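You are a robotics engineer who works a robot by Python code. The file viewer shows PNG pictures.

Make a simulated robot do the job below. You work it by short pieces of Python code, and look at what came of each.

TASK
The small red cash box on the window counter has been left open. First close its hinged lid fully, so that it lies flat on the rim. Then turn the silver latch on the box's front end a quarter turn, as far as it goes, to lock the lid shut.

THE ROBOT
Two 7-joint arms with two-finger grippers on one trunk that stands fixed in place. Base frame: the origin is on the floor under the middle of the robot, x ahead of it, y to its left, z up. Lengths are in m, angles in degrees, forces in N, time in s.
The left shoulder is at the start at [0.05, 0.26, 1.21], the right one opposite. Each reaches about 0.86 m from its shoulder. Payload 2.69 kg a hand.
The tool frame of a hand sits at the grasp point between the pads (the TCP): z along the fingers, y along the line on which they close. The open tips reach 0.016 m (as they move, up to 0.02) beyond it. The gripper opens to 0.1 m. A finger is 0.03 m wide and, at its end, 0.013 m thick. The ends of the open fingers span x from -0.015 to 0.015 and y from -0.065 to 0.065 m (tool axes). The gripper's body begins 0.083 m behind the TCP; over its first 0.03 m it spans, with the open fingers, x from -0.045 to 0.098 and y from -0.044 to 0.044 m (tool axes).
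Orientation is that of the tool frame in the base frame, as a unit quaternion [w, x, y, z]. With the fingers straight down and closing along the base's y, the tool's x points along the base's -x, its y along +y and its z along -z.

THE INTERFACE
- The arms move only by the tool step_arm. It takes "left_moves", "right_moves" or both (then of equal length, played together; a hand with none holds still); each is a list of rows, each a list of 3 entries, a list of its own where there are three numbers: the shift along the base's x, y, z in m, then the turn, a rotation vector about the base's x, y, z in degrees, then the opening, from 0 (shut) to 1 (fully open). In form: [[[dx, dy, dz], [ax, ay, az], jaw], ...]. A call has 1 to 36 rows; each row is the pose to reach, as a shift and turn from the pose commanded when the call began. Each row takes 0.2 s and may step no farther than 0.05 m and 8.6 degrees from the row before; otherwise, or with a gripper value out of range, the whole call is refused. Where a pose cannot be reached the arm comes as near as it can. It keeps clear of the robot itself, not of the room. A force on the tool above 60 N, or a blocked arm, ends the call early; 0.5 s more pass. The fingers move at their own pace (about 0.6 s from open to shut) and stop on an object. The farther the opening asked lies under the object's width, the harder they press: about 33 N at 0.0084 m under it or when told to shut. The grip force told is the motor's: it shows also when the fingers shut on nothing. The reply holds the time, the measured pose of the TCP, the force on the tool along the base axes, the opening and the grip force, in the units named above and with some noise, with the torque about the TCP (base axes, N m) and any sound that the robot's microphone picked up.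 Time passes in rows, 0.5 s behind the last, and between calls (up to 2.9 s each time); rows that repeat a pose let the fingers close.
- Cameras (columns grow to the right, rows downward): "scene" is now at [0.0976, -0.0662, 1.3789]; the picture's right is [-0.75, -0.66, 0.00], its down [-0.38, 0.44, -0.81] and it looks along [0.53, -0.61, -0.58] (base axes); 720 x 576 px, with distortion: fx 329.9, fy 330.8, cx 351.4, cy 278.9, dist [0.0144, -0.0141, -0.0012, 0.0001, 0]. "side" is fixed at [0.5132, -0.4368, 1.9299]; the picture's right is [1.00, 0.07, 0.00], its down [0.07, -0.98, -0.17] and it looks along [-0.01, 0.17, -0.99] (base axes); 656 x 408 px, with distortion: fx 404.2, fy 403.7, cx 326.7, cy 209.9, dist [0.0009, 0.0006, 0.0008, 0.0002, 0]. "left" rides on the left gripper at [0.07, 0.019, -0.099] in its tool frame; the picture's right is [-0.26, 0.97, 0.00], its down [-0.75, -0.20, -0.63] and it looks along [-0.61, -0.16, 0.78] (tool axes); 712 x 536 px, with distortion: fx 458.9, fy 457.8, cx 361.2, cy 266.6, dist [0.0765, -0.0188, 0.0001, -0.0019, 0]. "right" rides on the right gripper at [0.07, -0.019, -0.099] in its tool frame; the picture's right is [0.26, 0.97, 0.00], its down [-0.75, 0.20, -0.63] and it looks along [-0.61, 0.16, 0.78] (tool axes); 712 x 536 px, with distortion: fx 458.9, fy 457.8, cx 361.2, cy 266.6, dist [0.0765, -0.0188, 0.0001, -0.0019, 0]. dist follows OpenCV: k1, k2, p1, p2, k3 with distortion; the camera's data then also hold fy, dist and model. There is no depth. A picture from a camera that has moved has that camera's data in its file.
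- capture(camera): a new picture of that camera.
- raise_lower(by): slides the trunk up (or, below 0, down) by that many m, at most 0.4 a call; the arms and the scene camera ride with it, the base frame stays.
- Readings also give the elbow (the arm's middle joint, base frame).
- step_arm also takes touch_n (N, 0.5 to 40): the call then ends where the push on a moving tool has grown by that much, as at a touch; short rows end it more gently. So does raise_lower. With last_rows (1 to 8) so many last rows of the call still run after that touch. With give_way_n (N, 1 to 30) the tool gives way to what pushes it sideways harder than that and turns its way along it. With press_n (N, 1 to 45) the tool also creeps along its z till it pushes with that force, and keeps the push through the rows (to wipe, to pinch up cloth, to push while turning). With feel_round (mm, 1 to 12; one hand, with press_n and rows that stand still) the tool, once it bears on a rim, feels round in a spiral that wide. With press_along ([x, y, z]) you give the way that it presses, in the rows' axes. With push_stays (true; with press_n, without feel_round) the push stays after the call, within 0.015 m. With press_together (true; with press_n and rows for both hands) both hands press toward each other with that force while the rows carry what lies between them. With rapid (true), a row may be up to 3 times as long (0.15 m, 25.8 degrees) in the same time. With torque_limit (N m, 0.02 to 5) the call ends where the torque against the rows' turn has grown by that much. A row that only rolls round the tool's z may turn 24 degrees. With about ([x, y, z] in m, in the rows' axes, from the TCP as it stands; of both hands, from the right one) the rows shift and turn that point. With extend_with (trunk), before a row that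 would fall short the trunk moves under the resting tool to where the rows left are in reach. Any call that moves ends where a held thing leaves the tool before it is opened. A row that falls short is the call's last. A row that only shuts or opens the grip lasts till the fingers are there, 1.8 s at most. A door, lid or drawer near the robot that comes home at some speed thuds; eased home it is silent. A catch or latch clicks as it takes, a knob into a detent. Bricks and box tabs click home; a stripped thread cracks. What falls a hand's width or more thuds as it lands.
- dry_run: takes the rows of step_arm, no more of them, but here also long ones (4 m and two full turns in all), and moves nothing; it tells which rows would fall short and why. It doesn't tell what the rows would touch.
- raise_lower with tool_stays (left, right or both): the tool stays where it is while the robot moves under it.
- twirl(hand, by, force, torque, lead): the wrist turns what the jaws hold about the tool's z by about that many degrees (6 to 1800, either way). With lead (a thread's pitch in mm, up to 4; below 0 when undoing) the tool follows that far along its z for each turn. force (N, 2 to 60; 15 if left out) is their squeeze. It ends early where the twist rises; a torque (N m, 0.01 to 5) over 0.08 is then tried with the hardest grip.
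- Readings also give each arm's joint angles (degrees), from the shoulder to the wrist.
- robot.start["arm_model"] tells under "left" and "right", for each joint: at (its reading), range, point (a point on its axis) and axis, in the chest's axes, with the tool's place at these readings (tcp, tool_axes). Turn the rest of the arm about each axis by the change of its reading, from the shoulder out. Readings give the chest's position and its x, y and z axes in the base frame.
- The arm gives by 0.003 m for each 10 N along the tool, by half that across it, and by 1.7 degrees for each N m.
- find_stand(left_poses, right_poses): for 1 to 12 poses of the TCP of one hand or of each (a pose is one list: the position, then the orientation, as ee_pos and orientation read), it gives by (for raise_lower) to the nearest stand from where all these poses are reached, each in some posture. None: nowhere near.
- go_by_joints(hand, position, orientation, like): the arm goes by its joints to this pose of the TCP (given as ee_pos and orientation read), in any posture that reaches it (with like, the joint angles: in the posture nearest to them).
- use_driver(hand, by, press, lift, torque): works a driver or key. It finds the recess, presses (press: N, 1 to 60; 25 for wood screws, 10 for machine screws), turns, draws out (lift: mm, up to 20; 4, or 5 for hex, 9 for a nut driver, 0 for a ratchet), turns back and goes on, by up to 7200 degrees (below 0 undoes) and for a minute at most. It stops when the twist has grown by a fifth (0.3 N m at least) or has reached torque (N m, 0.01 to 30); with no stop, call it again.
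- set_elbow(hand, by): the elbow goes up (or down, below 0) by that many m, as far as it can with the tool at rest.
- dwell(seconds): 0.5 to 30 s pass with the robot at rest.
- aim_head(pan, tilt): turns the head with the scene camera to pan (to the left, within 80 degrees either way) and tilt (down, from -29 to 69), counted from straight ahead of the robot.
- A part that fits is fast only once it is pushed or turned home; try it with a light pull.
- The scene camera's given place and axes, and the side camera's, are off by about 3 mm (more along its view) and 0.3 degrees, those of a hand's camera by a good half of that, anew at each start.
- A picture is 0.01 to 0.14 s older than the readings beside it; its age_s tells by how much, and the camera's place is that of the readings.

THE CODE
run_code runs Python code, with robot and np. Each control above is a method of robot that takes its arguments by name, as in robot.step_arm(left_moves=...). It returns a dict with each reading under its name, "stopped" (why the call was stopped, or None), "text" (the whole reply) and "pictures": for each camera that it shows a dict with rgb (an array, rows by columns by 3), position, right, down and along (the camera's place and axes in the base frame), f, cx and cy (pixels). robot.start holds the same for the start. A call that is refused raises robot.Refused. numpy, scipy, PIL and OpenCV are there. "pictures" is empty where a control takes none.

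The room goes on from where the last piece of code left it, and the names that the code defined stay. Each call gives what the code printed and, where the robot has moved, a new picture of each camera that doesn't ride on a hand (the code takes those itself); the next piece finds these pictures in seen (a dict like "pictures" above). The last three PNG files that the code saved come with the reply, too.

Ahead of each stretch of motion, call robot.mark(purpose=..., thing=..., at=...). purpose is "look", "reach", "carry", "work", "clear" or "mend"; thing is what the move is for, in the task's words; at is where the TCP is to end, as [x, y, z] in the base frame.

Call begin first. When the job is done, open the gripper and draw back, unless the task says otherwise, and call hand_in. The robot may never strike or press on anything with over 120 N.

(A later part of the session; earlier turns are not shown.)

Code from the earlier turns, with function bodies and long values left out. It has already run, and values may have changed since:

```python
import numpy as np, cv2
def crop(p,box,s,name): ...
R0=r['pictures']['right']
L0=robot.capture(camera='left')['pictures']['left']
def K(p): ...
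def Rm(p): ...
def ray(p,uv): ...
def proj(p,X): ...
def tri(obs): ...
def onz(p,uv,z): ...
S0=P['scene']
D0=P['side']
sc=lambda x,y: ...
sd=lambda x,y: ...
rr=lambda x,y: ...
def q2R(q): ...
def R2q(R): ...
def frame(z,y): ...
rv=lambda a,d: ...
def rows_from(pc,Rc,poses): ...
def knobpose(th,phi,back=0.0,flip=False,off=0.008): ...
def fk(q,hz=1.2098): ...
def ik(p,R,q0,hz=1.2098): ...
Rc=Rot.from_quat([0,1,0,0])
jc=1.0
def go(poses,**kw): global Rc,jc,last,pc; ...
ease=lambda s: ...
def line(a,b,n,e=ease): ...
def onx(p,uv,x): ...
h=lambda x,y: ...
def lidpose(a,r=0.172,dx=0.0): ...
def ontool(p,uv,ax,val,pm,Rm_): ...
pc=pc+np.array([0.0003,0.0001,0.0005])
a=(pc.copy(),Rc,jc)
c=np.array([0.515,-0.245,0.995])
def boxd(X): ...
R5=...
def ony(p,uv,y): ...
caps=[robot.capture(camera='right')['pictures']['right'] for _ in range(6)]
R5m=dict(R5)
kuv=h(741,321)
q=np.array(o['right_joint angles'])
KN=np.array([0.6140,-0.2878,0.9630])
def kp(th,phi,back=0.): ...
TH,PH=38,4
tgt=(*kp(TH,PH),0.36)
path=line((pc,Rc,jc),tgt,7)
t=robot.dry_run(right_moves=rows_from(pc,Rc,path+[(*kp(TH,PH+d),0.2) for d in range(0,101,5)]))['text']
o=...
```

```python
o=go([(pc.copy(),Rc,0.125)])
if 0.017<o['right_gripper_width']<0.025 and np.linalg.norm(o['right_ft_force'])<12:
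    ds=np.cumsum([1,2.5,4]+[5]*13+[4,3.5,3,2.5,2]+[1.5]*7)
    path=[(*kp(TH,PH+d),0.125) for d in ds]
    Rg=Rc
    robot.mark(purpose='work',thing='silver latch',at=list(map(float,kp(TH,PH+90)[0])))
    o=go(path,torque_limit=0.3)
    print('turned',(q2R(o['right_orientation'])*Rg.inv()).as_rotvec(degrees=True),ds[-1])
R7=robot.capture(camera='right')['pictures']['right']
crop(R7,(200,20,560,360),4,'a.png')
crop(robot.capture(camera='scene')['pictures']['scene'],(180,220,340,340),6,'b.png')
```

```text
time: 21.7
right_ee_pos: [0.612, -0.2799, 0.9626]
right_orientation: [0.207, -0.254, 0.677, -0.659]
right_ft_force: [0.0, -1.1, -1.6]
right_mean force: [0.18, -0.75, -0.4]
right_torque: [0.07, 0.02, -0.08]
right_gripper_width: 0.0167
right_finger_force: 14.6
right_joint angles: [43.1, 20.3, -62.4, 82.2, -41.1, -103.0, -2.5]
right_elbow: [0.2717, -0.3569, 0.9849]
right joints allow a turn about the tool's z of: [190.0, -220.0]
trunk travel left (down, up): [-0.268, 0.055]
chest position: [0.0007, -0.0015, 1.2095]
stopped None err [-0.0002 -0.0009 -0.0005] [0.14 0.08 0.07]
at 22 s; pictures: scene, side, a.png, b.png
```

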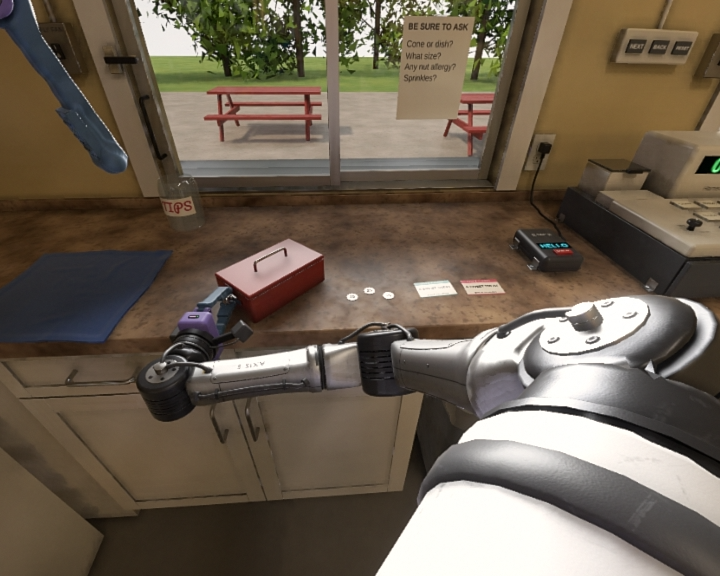

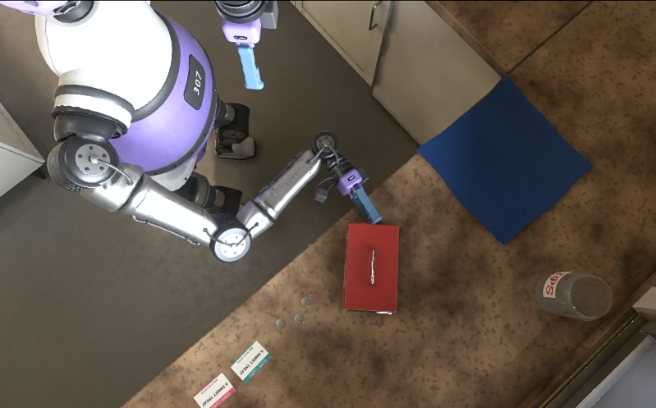

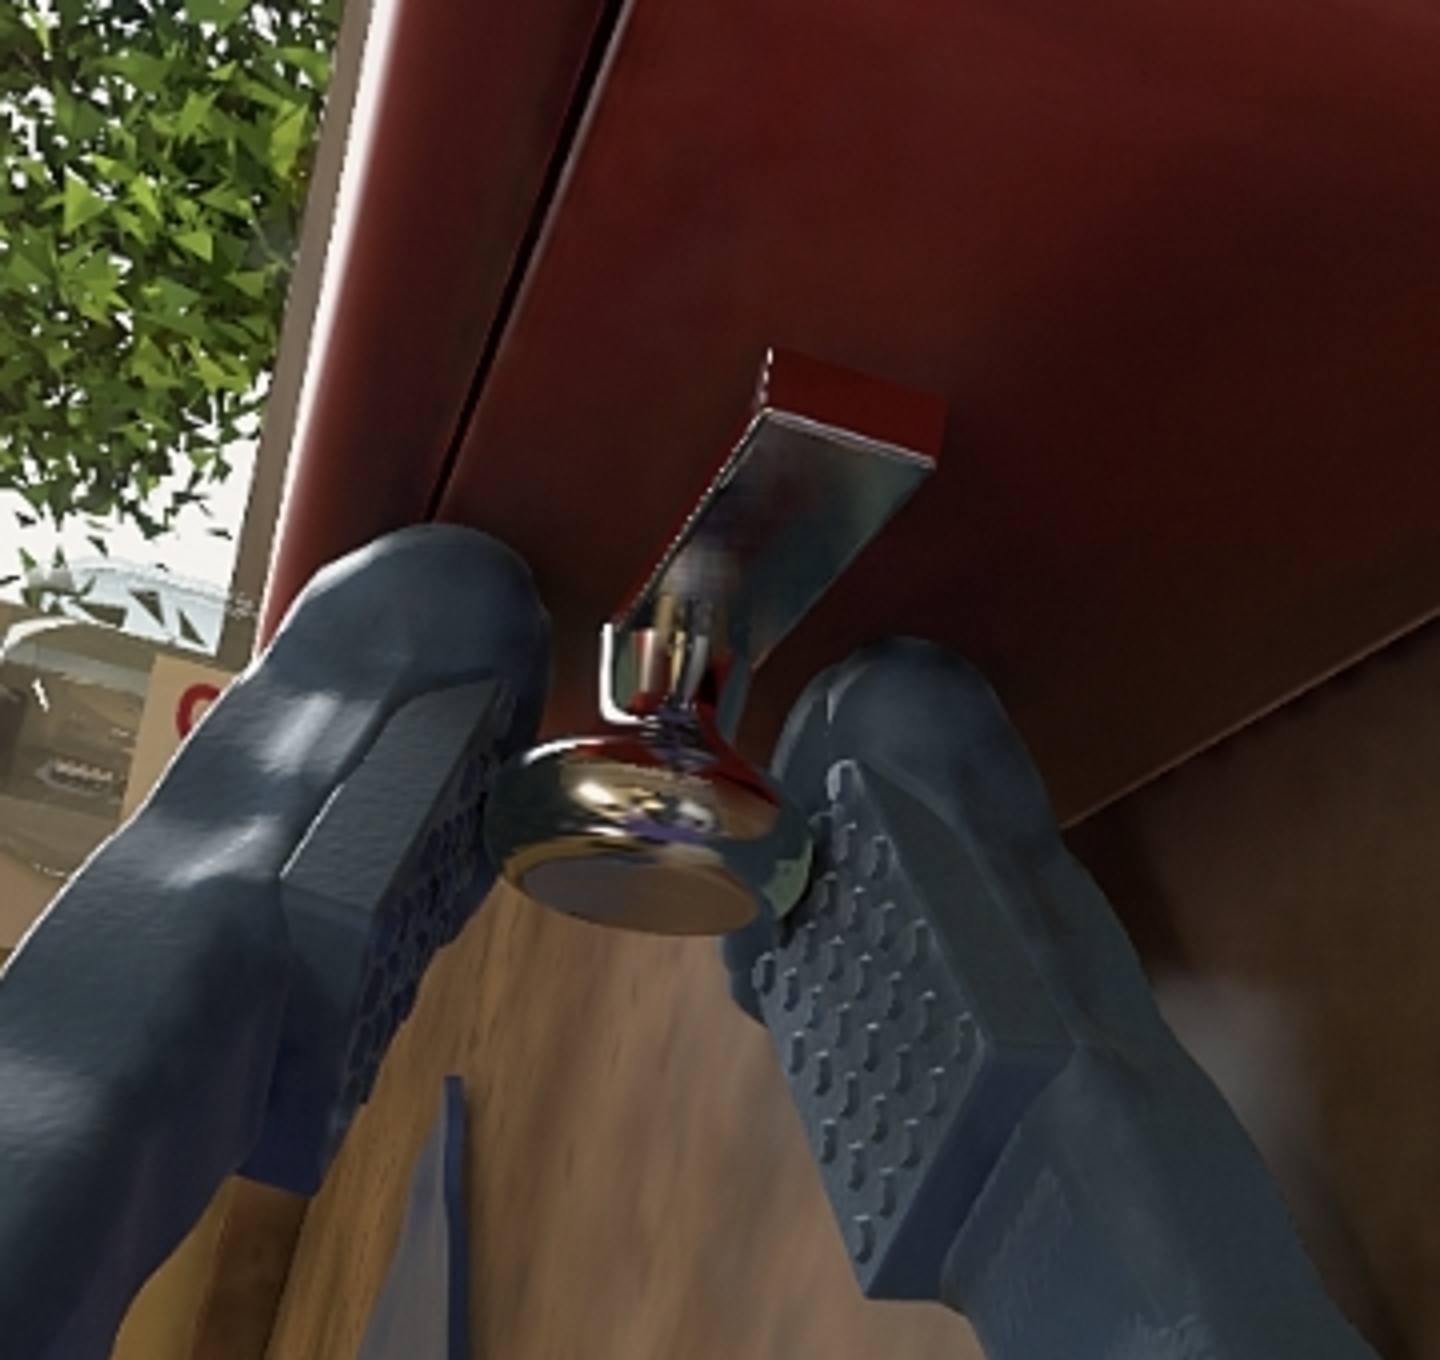

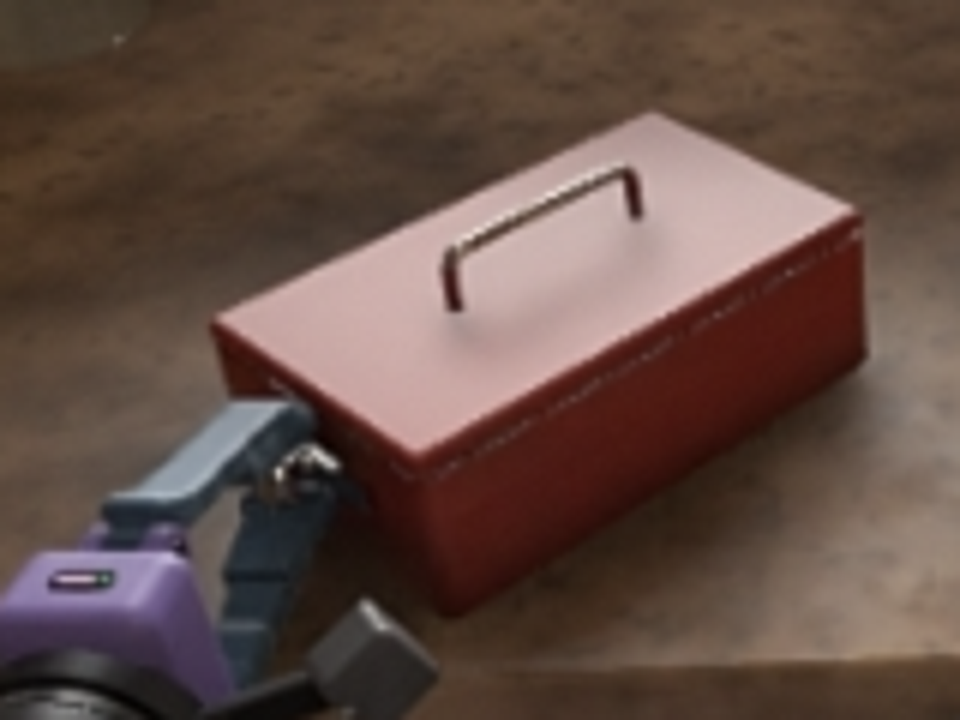

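```python
KC=np.array([0.6133,-0.287,0.9630])
pg,Rg=pc.copy(),Rc
def turn(d):
    Q=rv([-0.005,1,0],d);return KC+Q.apply(pg-KC),Q*Rg
ds=np.cumsum([1,2.5,4]+[5]*13+[4,3.5,3,2.5,2]+[1.5]*5)
path=[(*turn(d),0.09) for d in ds]
t=robot.dry_run(right_moves=rows_from(pc,Rc,path))['text'];print(t)
if t.startswith('every'):
    robot.mark(purpose='work',thing='silver latch',at=list(map(float,turn(90)[0])))
    o=go(path,torque_limit=0.3)
    print('turned',(q2R(o['right_orientation'])*Rg.inv()).as_rotvec(degrees=True),ds[-1])
R8=robot.capture(camera='right')['pictures']['right']
crop(R8,(0,0,712,536),2,'a.png')
crop(robot.capture(camera='scene')['pictures']['scene'],(180,220,340,340),6,'b.png')
```

```text
every row is in reach
time: 29.5
right_ee_pos: [0.6134, -0.2789, 0.9645]
right_orientation: [0.339, 0.651, -0.618, 0.284]
right_ft_force: [-0.2, 0.8, -5.1]
right_torque: [-0.05, 0.07, 0.0]
right_gripper_width: 0.0164
right_finger_force: 30.2
right_joint angles: [52.6, -9.0, -13.1, 51.7, -50.0, -114.6, -96.6]
right_elbow: [0.3166, -0.2024, 1.0285]
right joints allow a turn about the tool's z of: [270.0, -70.0]
trunk travel left (down, up): [-0.268, 0.054]
chest position: [0.0007, -0.0012, 1.2089]
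stopped in row 26 (right hand): the torque grew by the amount asked; the commanded pose is now the measured one
stopped stopped in row 26 (right hand): the torque grew by the amount asked; the commanded pose is now the measured one err [-0.0001  0.0001  0.0005] [ 0.04 -3.82  0.17]
turned [-0.58253732 91.17542996  0.1412178 ] 95.0
at 29 s; pictures: scene, side, a.png, b.png
```

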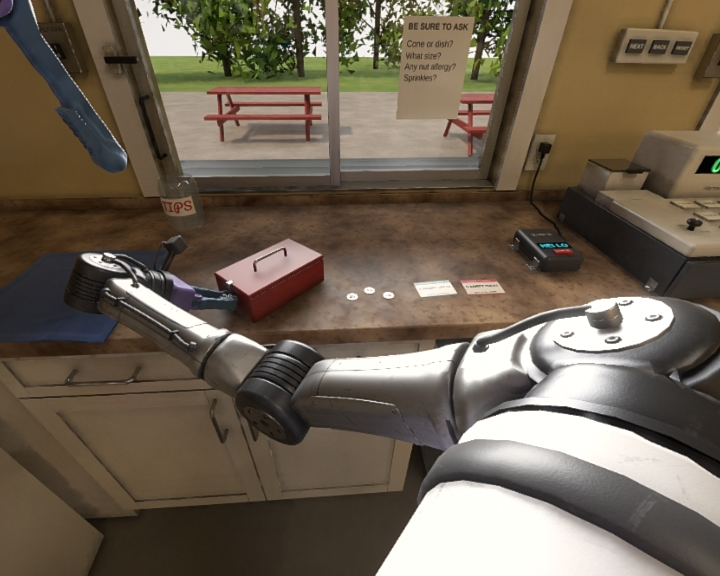

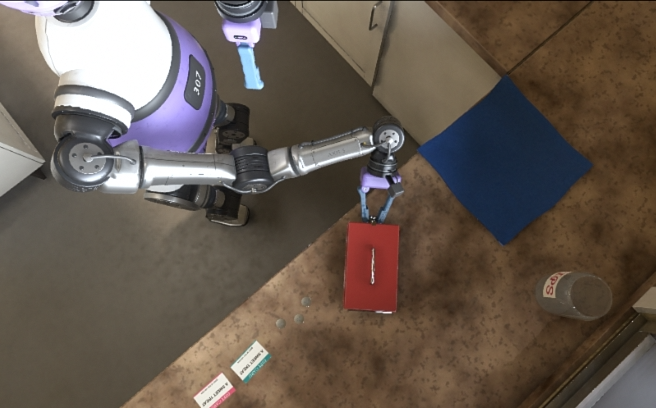

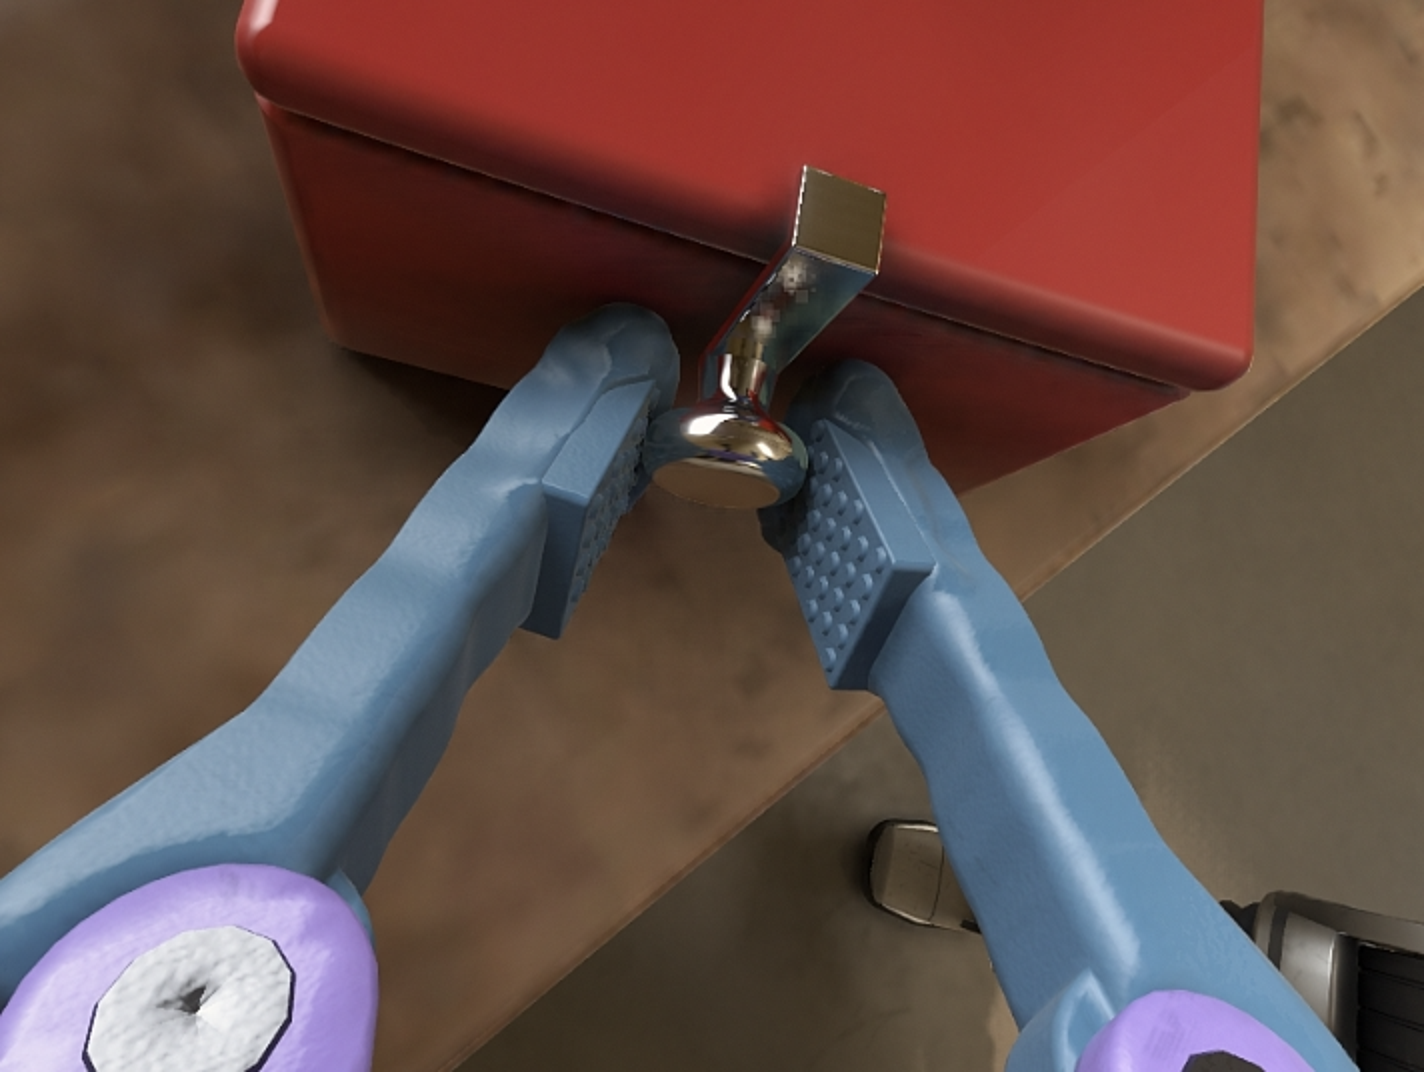

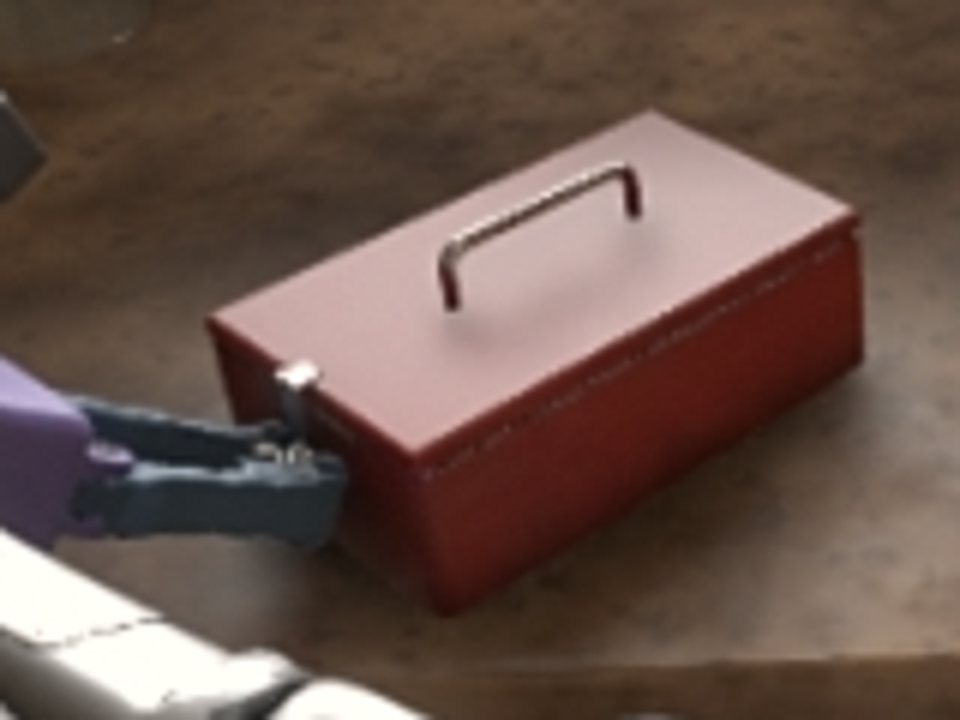

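```python
for nm,uv,y in [('arm end',(792,245),-.299),('arm end',(877,274),-.299),('stem',(706,355),-.299),('stem',(778,372),-.299),('knob',(726,455),-.2868),('seam',(280,106),-.304),('seam',(760,262),-.304),('seam',(1170,388),-.304)]:
    print(nm,ony(R8,h(*uv),y).round(4))
c7=lambda x,y:(200+x/4-.5,20+y/4-.5)
for nm,uv,y in [('arm end',(765,410),-.299),('arm end',(935,463),-.299),('stem',(603,625),-.299),('stem',(752,668),-.299),('knob',(648,835),-.2868),('seam',(622,2),-.304),('seam',(438,515),-.304)]:
    print('before',nm,ony(R7,c7(*uv),y).round(4))
crop(R8,(300,60,470,270),6,'a.png')
```

```text
arm end [ 0.6167 -0.299   0.9966]
arm end [ 0.6067 -0.299   0.9964]
stem [ 0.6173 -0.299   0.9655]
stem [ 0.6071 -0.299   0.9667]
knob [ 0.6113 -0.2868  0.9624]
seam [ 0.6697 -0.304   0.9828]
seam [ 0.6165 -0.304   0.9835]
seam [ 0.558  -0.304   0.9841]
before arm end [ 0.5804 -0.299   0.9689]
before arm end [ 0.5805 -0.299   0.9591]
before stem [ 0.6109 -0.299   0.9699]
before stem [ 0.6112 -0.299   0.9589]
before knob [ 0.6157 -0.2868  0.9633]
before seam [ 0.5629 -0.304   0.9823]
before seam [ 0.6119 -0.304   0.9821]
at 29 s; pictures: a.png
```

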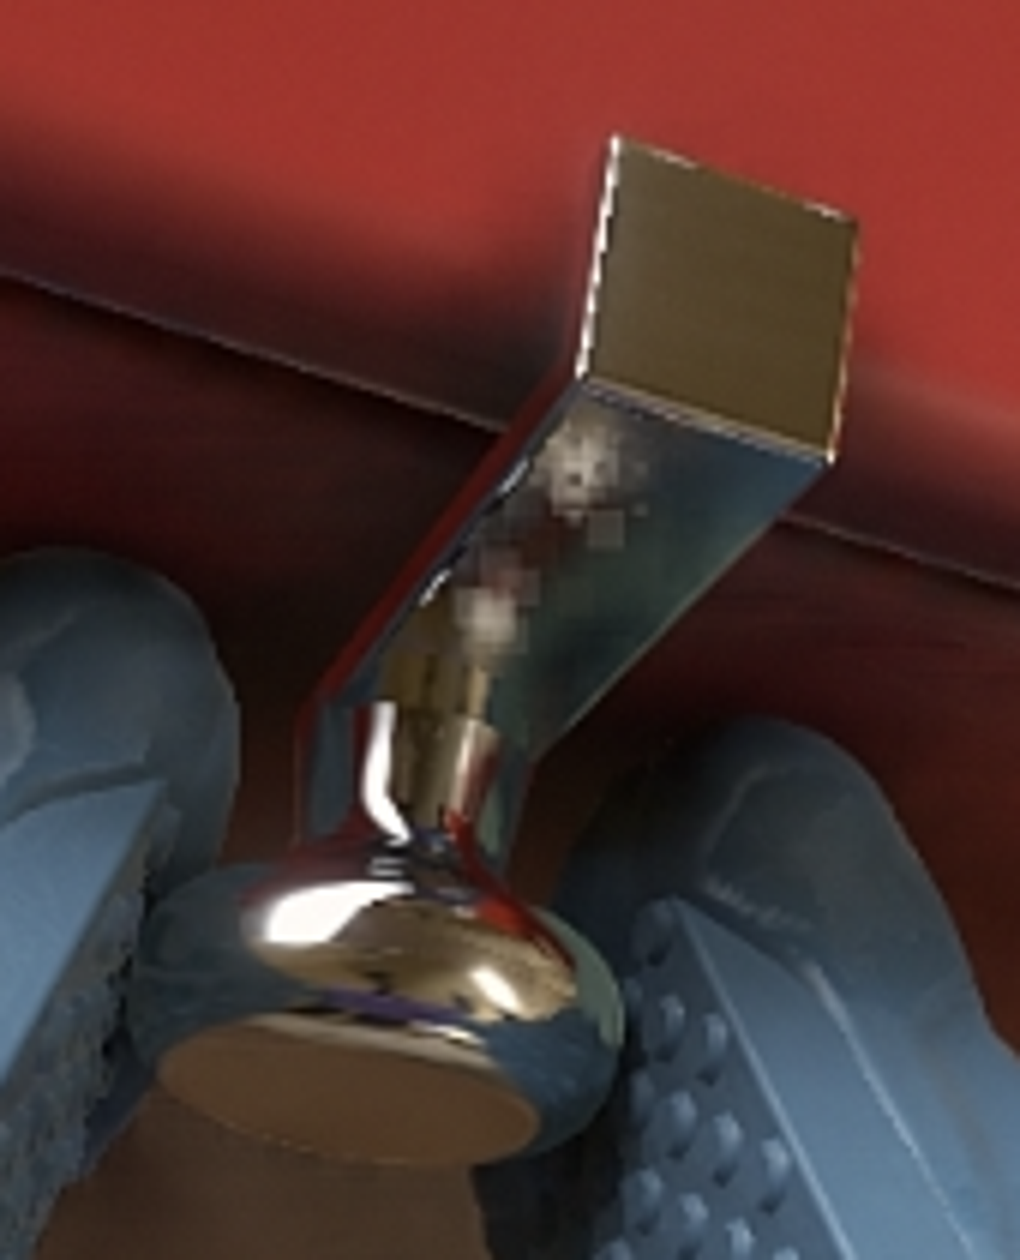

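```python
Q=rv([0,1,0],1.2)
ps,Rs=pc+np.array([0,0,-0.0008]),Q*Rc
pe=np.array([0.565,-0.195,1.045]);c=ps+np.array([0,0.05,0.035])
ret=[(ps,Rs,0.3),(ps,Rs,0.4)]
n=12
for i in range(1,n+1):
    s=ease(i/n)
    ret.append(((1-s)**2*ps+2*s*(1-s)*c+s*s*pe,rv([0,0,1],28*s)*Rs,0.4+0.6*i/n))
t=robot.dry_run(right_moves=rows_from(pc,Rc,[(ps,Rs,0.09)]+ret))['text'];print(t)
if t.startswith('every'):
    robot.mark(purpose='work',thing='silver latch',at=list(map(float,ps)))
    o=go([(ps,Rs,0.09)])
    robot.mark(purpose='clear',thing='silver latch',at=list(map(float,pe)))
    o=go(ret)
    R9=robot.capture(camera='right')['pictures']['right']
    crop(R9,(0,0,712,536),2,'a.png')
    crop(robot.capture(camera='scene')['pictures']['scene'],(180,220,340,340),6,'b.png')
```

```text
right hand would fall short: row 11, 12, 13, 14, 15 (row 11: the arm would meet the robot's body; short by 0.005 m and 1.0 degrees; another posture of the arm reaches the last pose; with extend_with the robot looks for a place from which the rows are in reach)
at 29 s; pictures: scene, side
```

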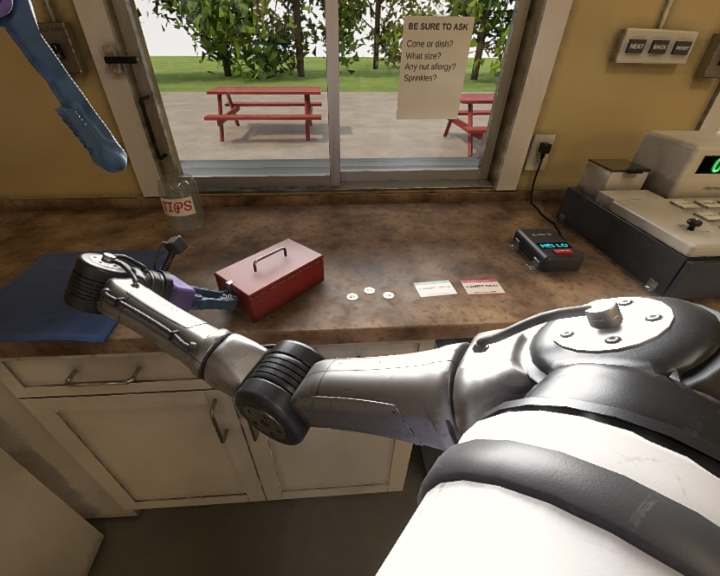

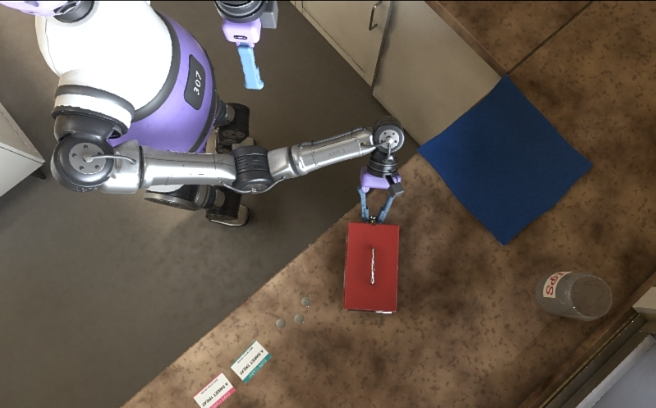

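```python
def mk(pe,c,yaw,n=14):
    ret=[(ps,Rs,0.3),(ps,Rs,0.42)]
    for i in range(1,n+1):
        s=ease(i/n)
        ret.append(((1-s)**2*ps+2*s*(1-s)*(ps+c)+s*s*np.array(pe),rv([0,0,1],yaw*s)*Rs,0.42+0.58*i/n))
    return ret
def clear(ret):
    m=[]
    for p,R,j in ret[3:]:
        X=np.array([p+R.apply([x,sg*(j*.05+w),z]) for x in(-.013,0,.013) for sg in(1,-1) for w in(0,.012) for z in(-.01,.005,.018)])
        m.append(min(np.min(np.linalg.norm(X-KC,axis=1))-.011,np.min(np.linalg.norm(np.maximum(np.maximum([.554,-.505,.92]-X,X-[.674,-.3035,.99]),0),axis=1))))
    return np.round(m,3)
C=[((0.57,-0.225,1.07),(0,.045,.035),55),((0.58,-0.23,1.08),(0,.04,.035),45),((0.56,-0.24,1.08),(0,.045,.04),65),((0.6,-0.23,1.08),(0,.04,.035),40)]
for pe,c,yaw in C:
    ret=mk(pe,np.array(c),yaw)
    print(pe,yaw,clear(ret),robot.dry_run(right_moves=rows_from(pc,Rc,[(ps,Rs,0.09)]+ret))['text'])
```

```text
(0.57, -0.225, 1.07) 55 [0.005 0.008 0.011 0.014 0.02  0.028 0.035 0.041 0.05  0.058 0.065 0.069
 0.071] every row is in reach
(0.58, -0.23, 1.08) 45 [0.005 0.007 0.01  0.013 0.02  0.029 0.037 0.045 0.055 0.065 0.073 0.079
 0.081] every row is in reach
(0.56, -0.24, 1.08) 65 [0.004 0.007 0.009 0.012 0.019 0.025 0.03  0.039 0.05  0.061 0.069 0.074
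 0.076] every row is in reach
(0.6, -0.23, 1.08) 40 [0.005 0.008 0.011 0.014 0.021 0.03  0.039 0.047 0.057 0.066 0.074 0.079
 0.08 ] every row is in reach
at 29 s; pictures: scene, side
```

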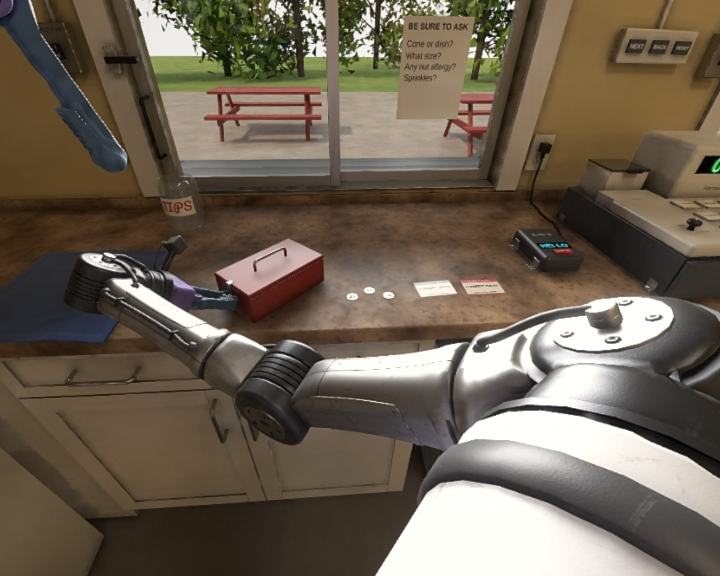

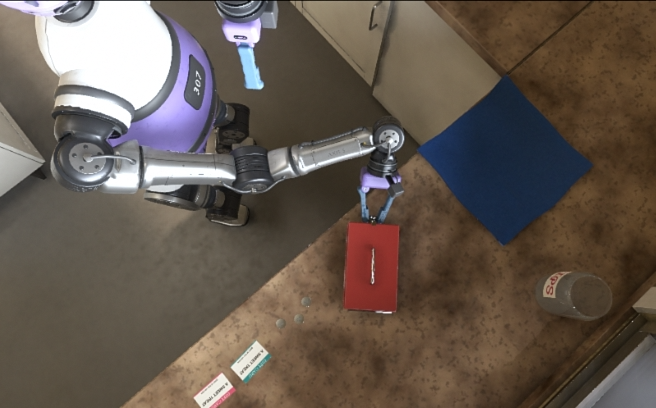

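```python
pe,c,yaw=C[3];ret=mk(pe,np.array(c),yaw)
robot.mark(purpose='work',thing='silver latch',at=list(map(float,ps)))
o=go([(ps,Rs,0.09)])
robot.mark(purpose='clear',thing='silver latch',at=list(map(float,pe)))
o=go(ret)
R9=robot.capture(camera='right')['pictures']['right']
crop(R9,(0,0,712,536),2,'a.png')
S9=robot.capture(camera='scene')['pictures']['scene']
crop(S9,(180,220,340,340),6,'b.png')
```

```text
time: 29.9
right_ee_pos: [0.6122, -0.2803, 0.9642]
right_orientation: [0.343, 0.651, -0.616, 0.282]
right_ft_force: [-1.5, 1.1, -3.4]
right_torque: [-0.16, -0.08, -0.07]
right_gripper_width: 0.0164
right_finger_force: 29.1
right_joint angles: [52.9, -9.0, -13.1, 50.9, -49.9, -114.6, -96.5]
right_elbow: [0.3205, -0.205, 1.0272]
right joints allow a turn about the tool's z of: [270.0, -70.0]
trunk travel left (down, up): [-0.268, 0.054]
chest position: [0.0006, -0.001, 1.2089]
stopped None err [-0.0012 -0.0014  0.0005] [-0.22 -0.69 -0.06]
time: 35.1
right_ee_pos: [0.5988, -0.2314, 1.079]
right_orientation: [0.228, 0.823, -0.356, 0.378]
right_ft_force: [-0.3, 0.4, 0.4]
right_torque: [0.03, -0.02, -0.03]
right_gripper_width: 0.1001
right_finger_force: 0.1
right_joint angles: [44.7, -7.3, -20.4, 91.5, -44.7, -111.7, -138.8]
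right_elbow: [0.2919, -0.2113, 0.9933]
right joints allow a turn about the tool's z of: [30.0, -30.0]
trunk travel left (down, up): [-0.267, 0.055]
chest position: [0.0003, -0.0011, 1.209]
stopped None err [-0.0012 -0.0014 -0.001 ] [ 0.25 -0.15 -0.22]
at 35 s; pictures: scene, side, a.png, b.png
```

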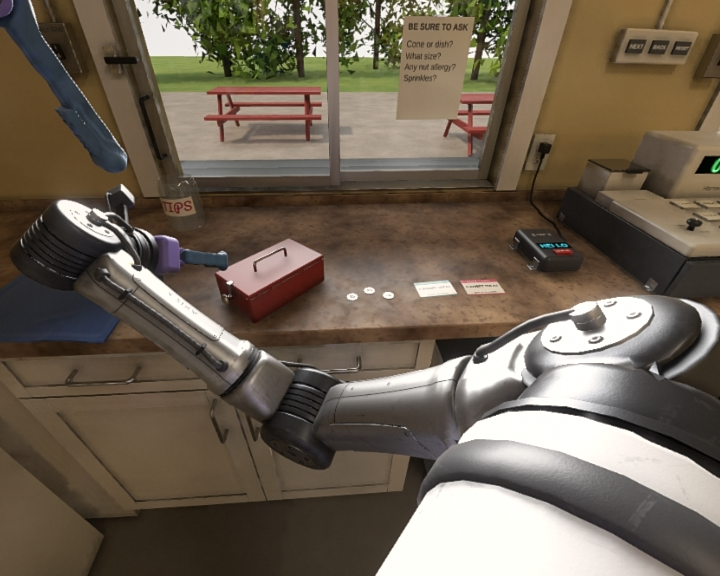

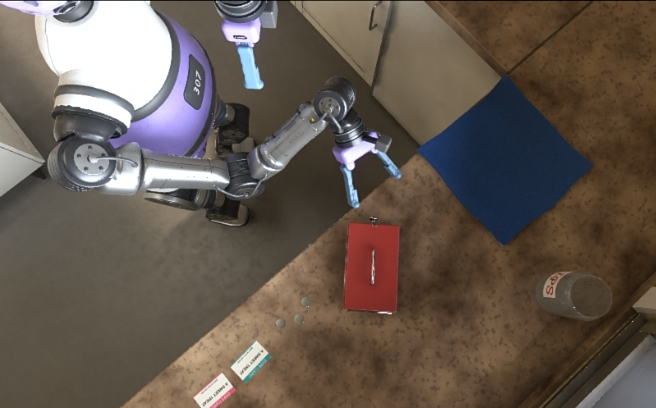

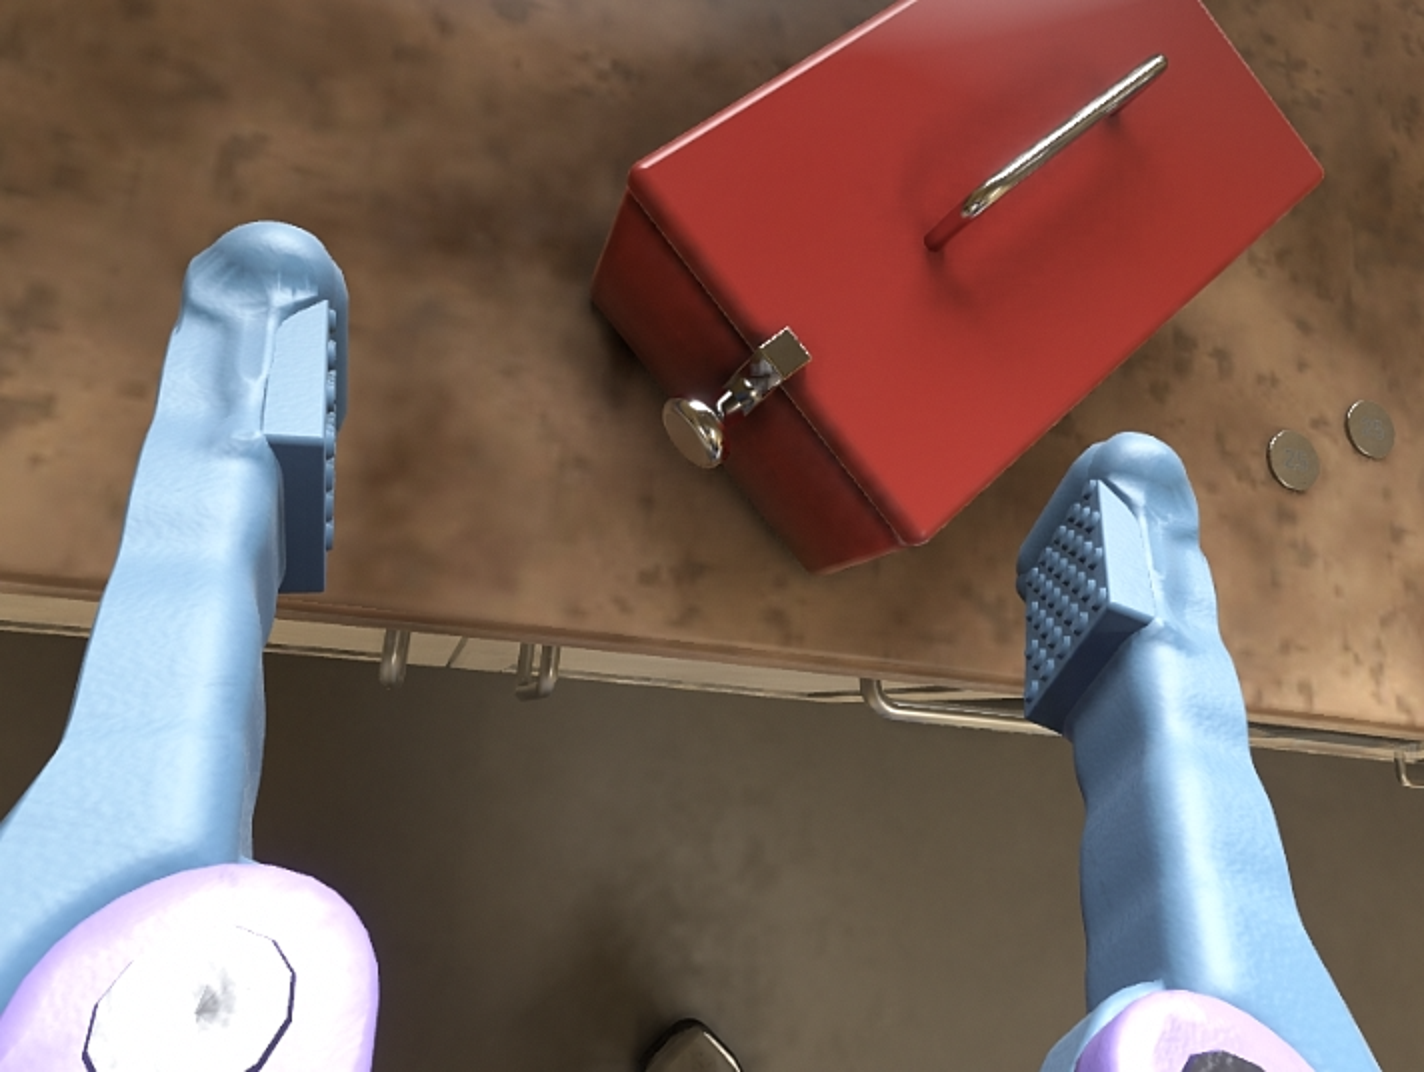

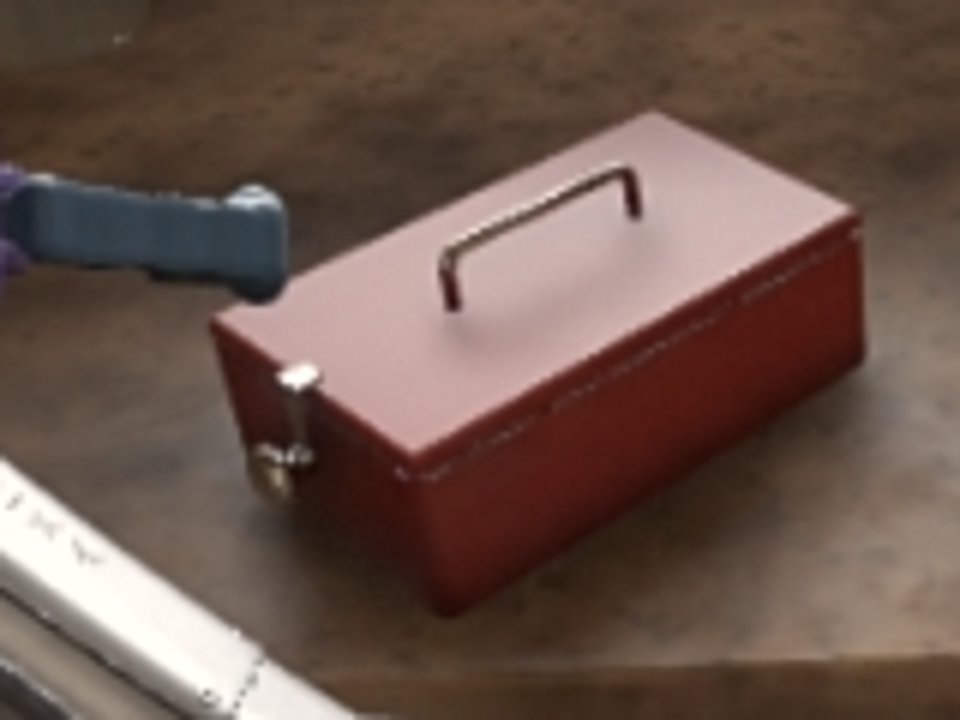

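```python
top=onz(R9,h(785,353),0.9965);kn=onz(R9,h(695,432),0.963)
a=onz(R9,h(630,172),0.988);b=onz(R9,h(922,541),0.988)
print(top.round(4),kn.round(4),a.round(4),b.round(4),((a+b)/2).round(4))
print('latch angle',90+np.degrees(np.arctan2(top[0]-kn[0],0.0335)))
```

```text
[ 0.6143 -0.3022  0.9965] [ 0.6142 -0.2849  0.963 ] [ 0.6733 -0.3034  0.988 ] [ 0.5555 -0.3054  0.988 ] [ 0.6144 -0.3044  0.988 ]
latch angle 90.14605546519262
at 35 s; pictures: none, as the robot has not moved
```

Request:
hand_in()

```text
Handed in.
```

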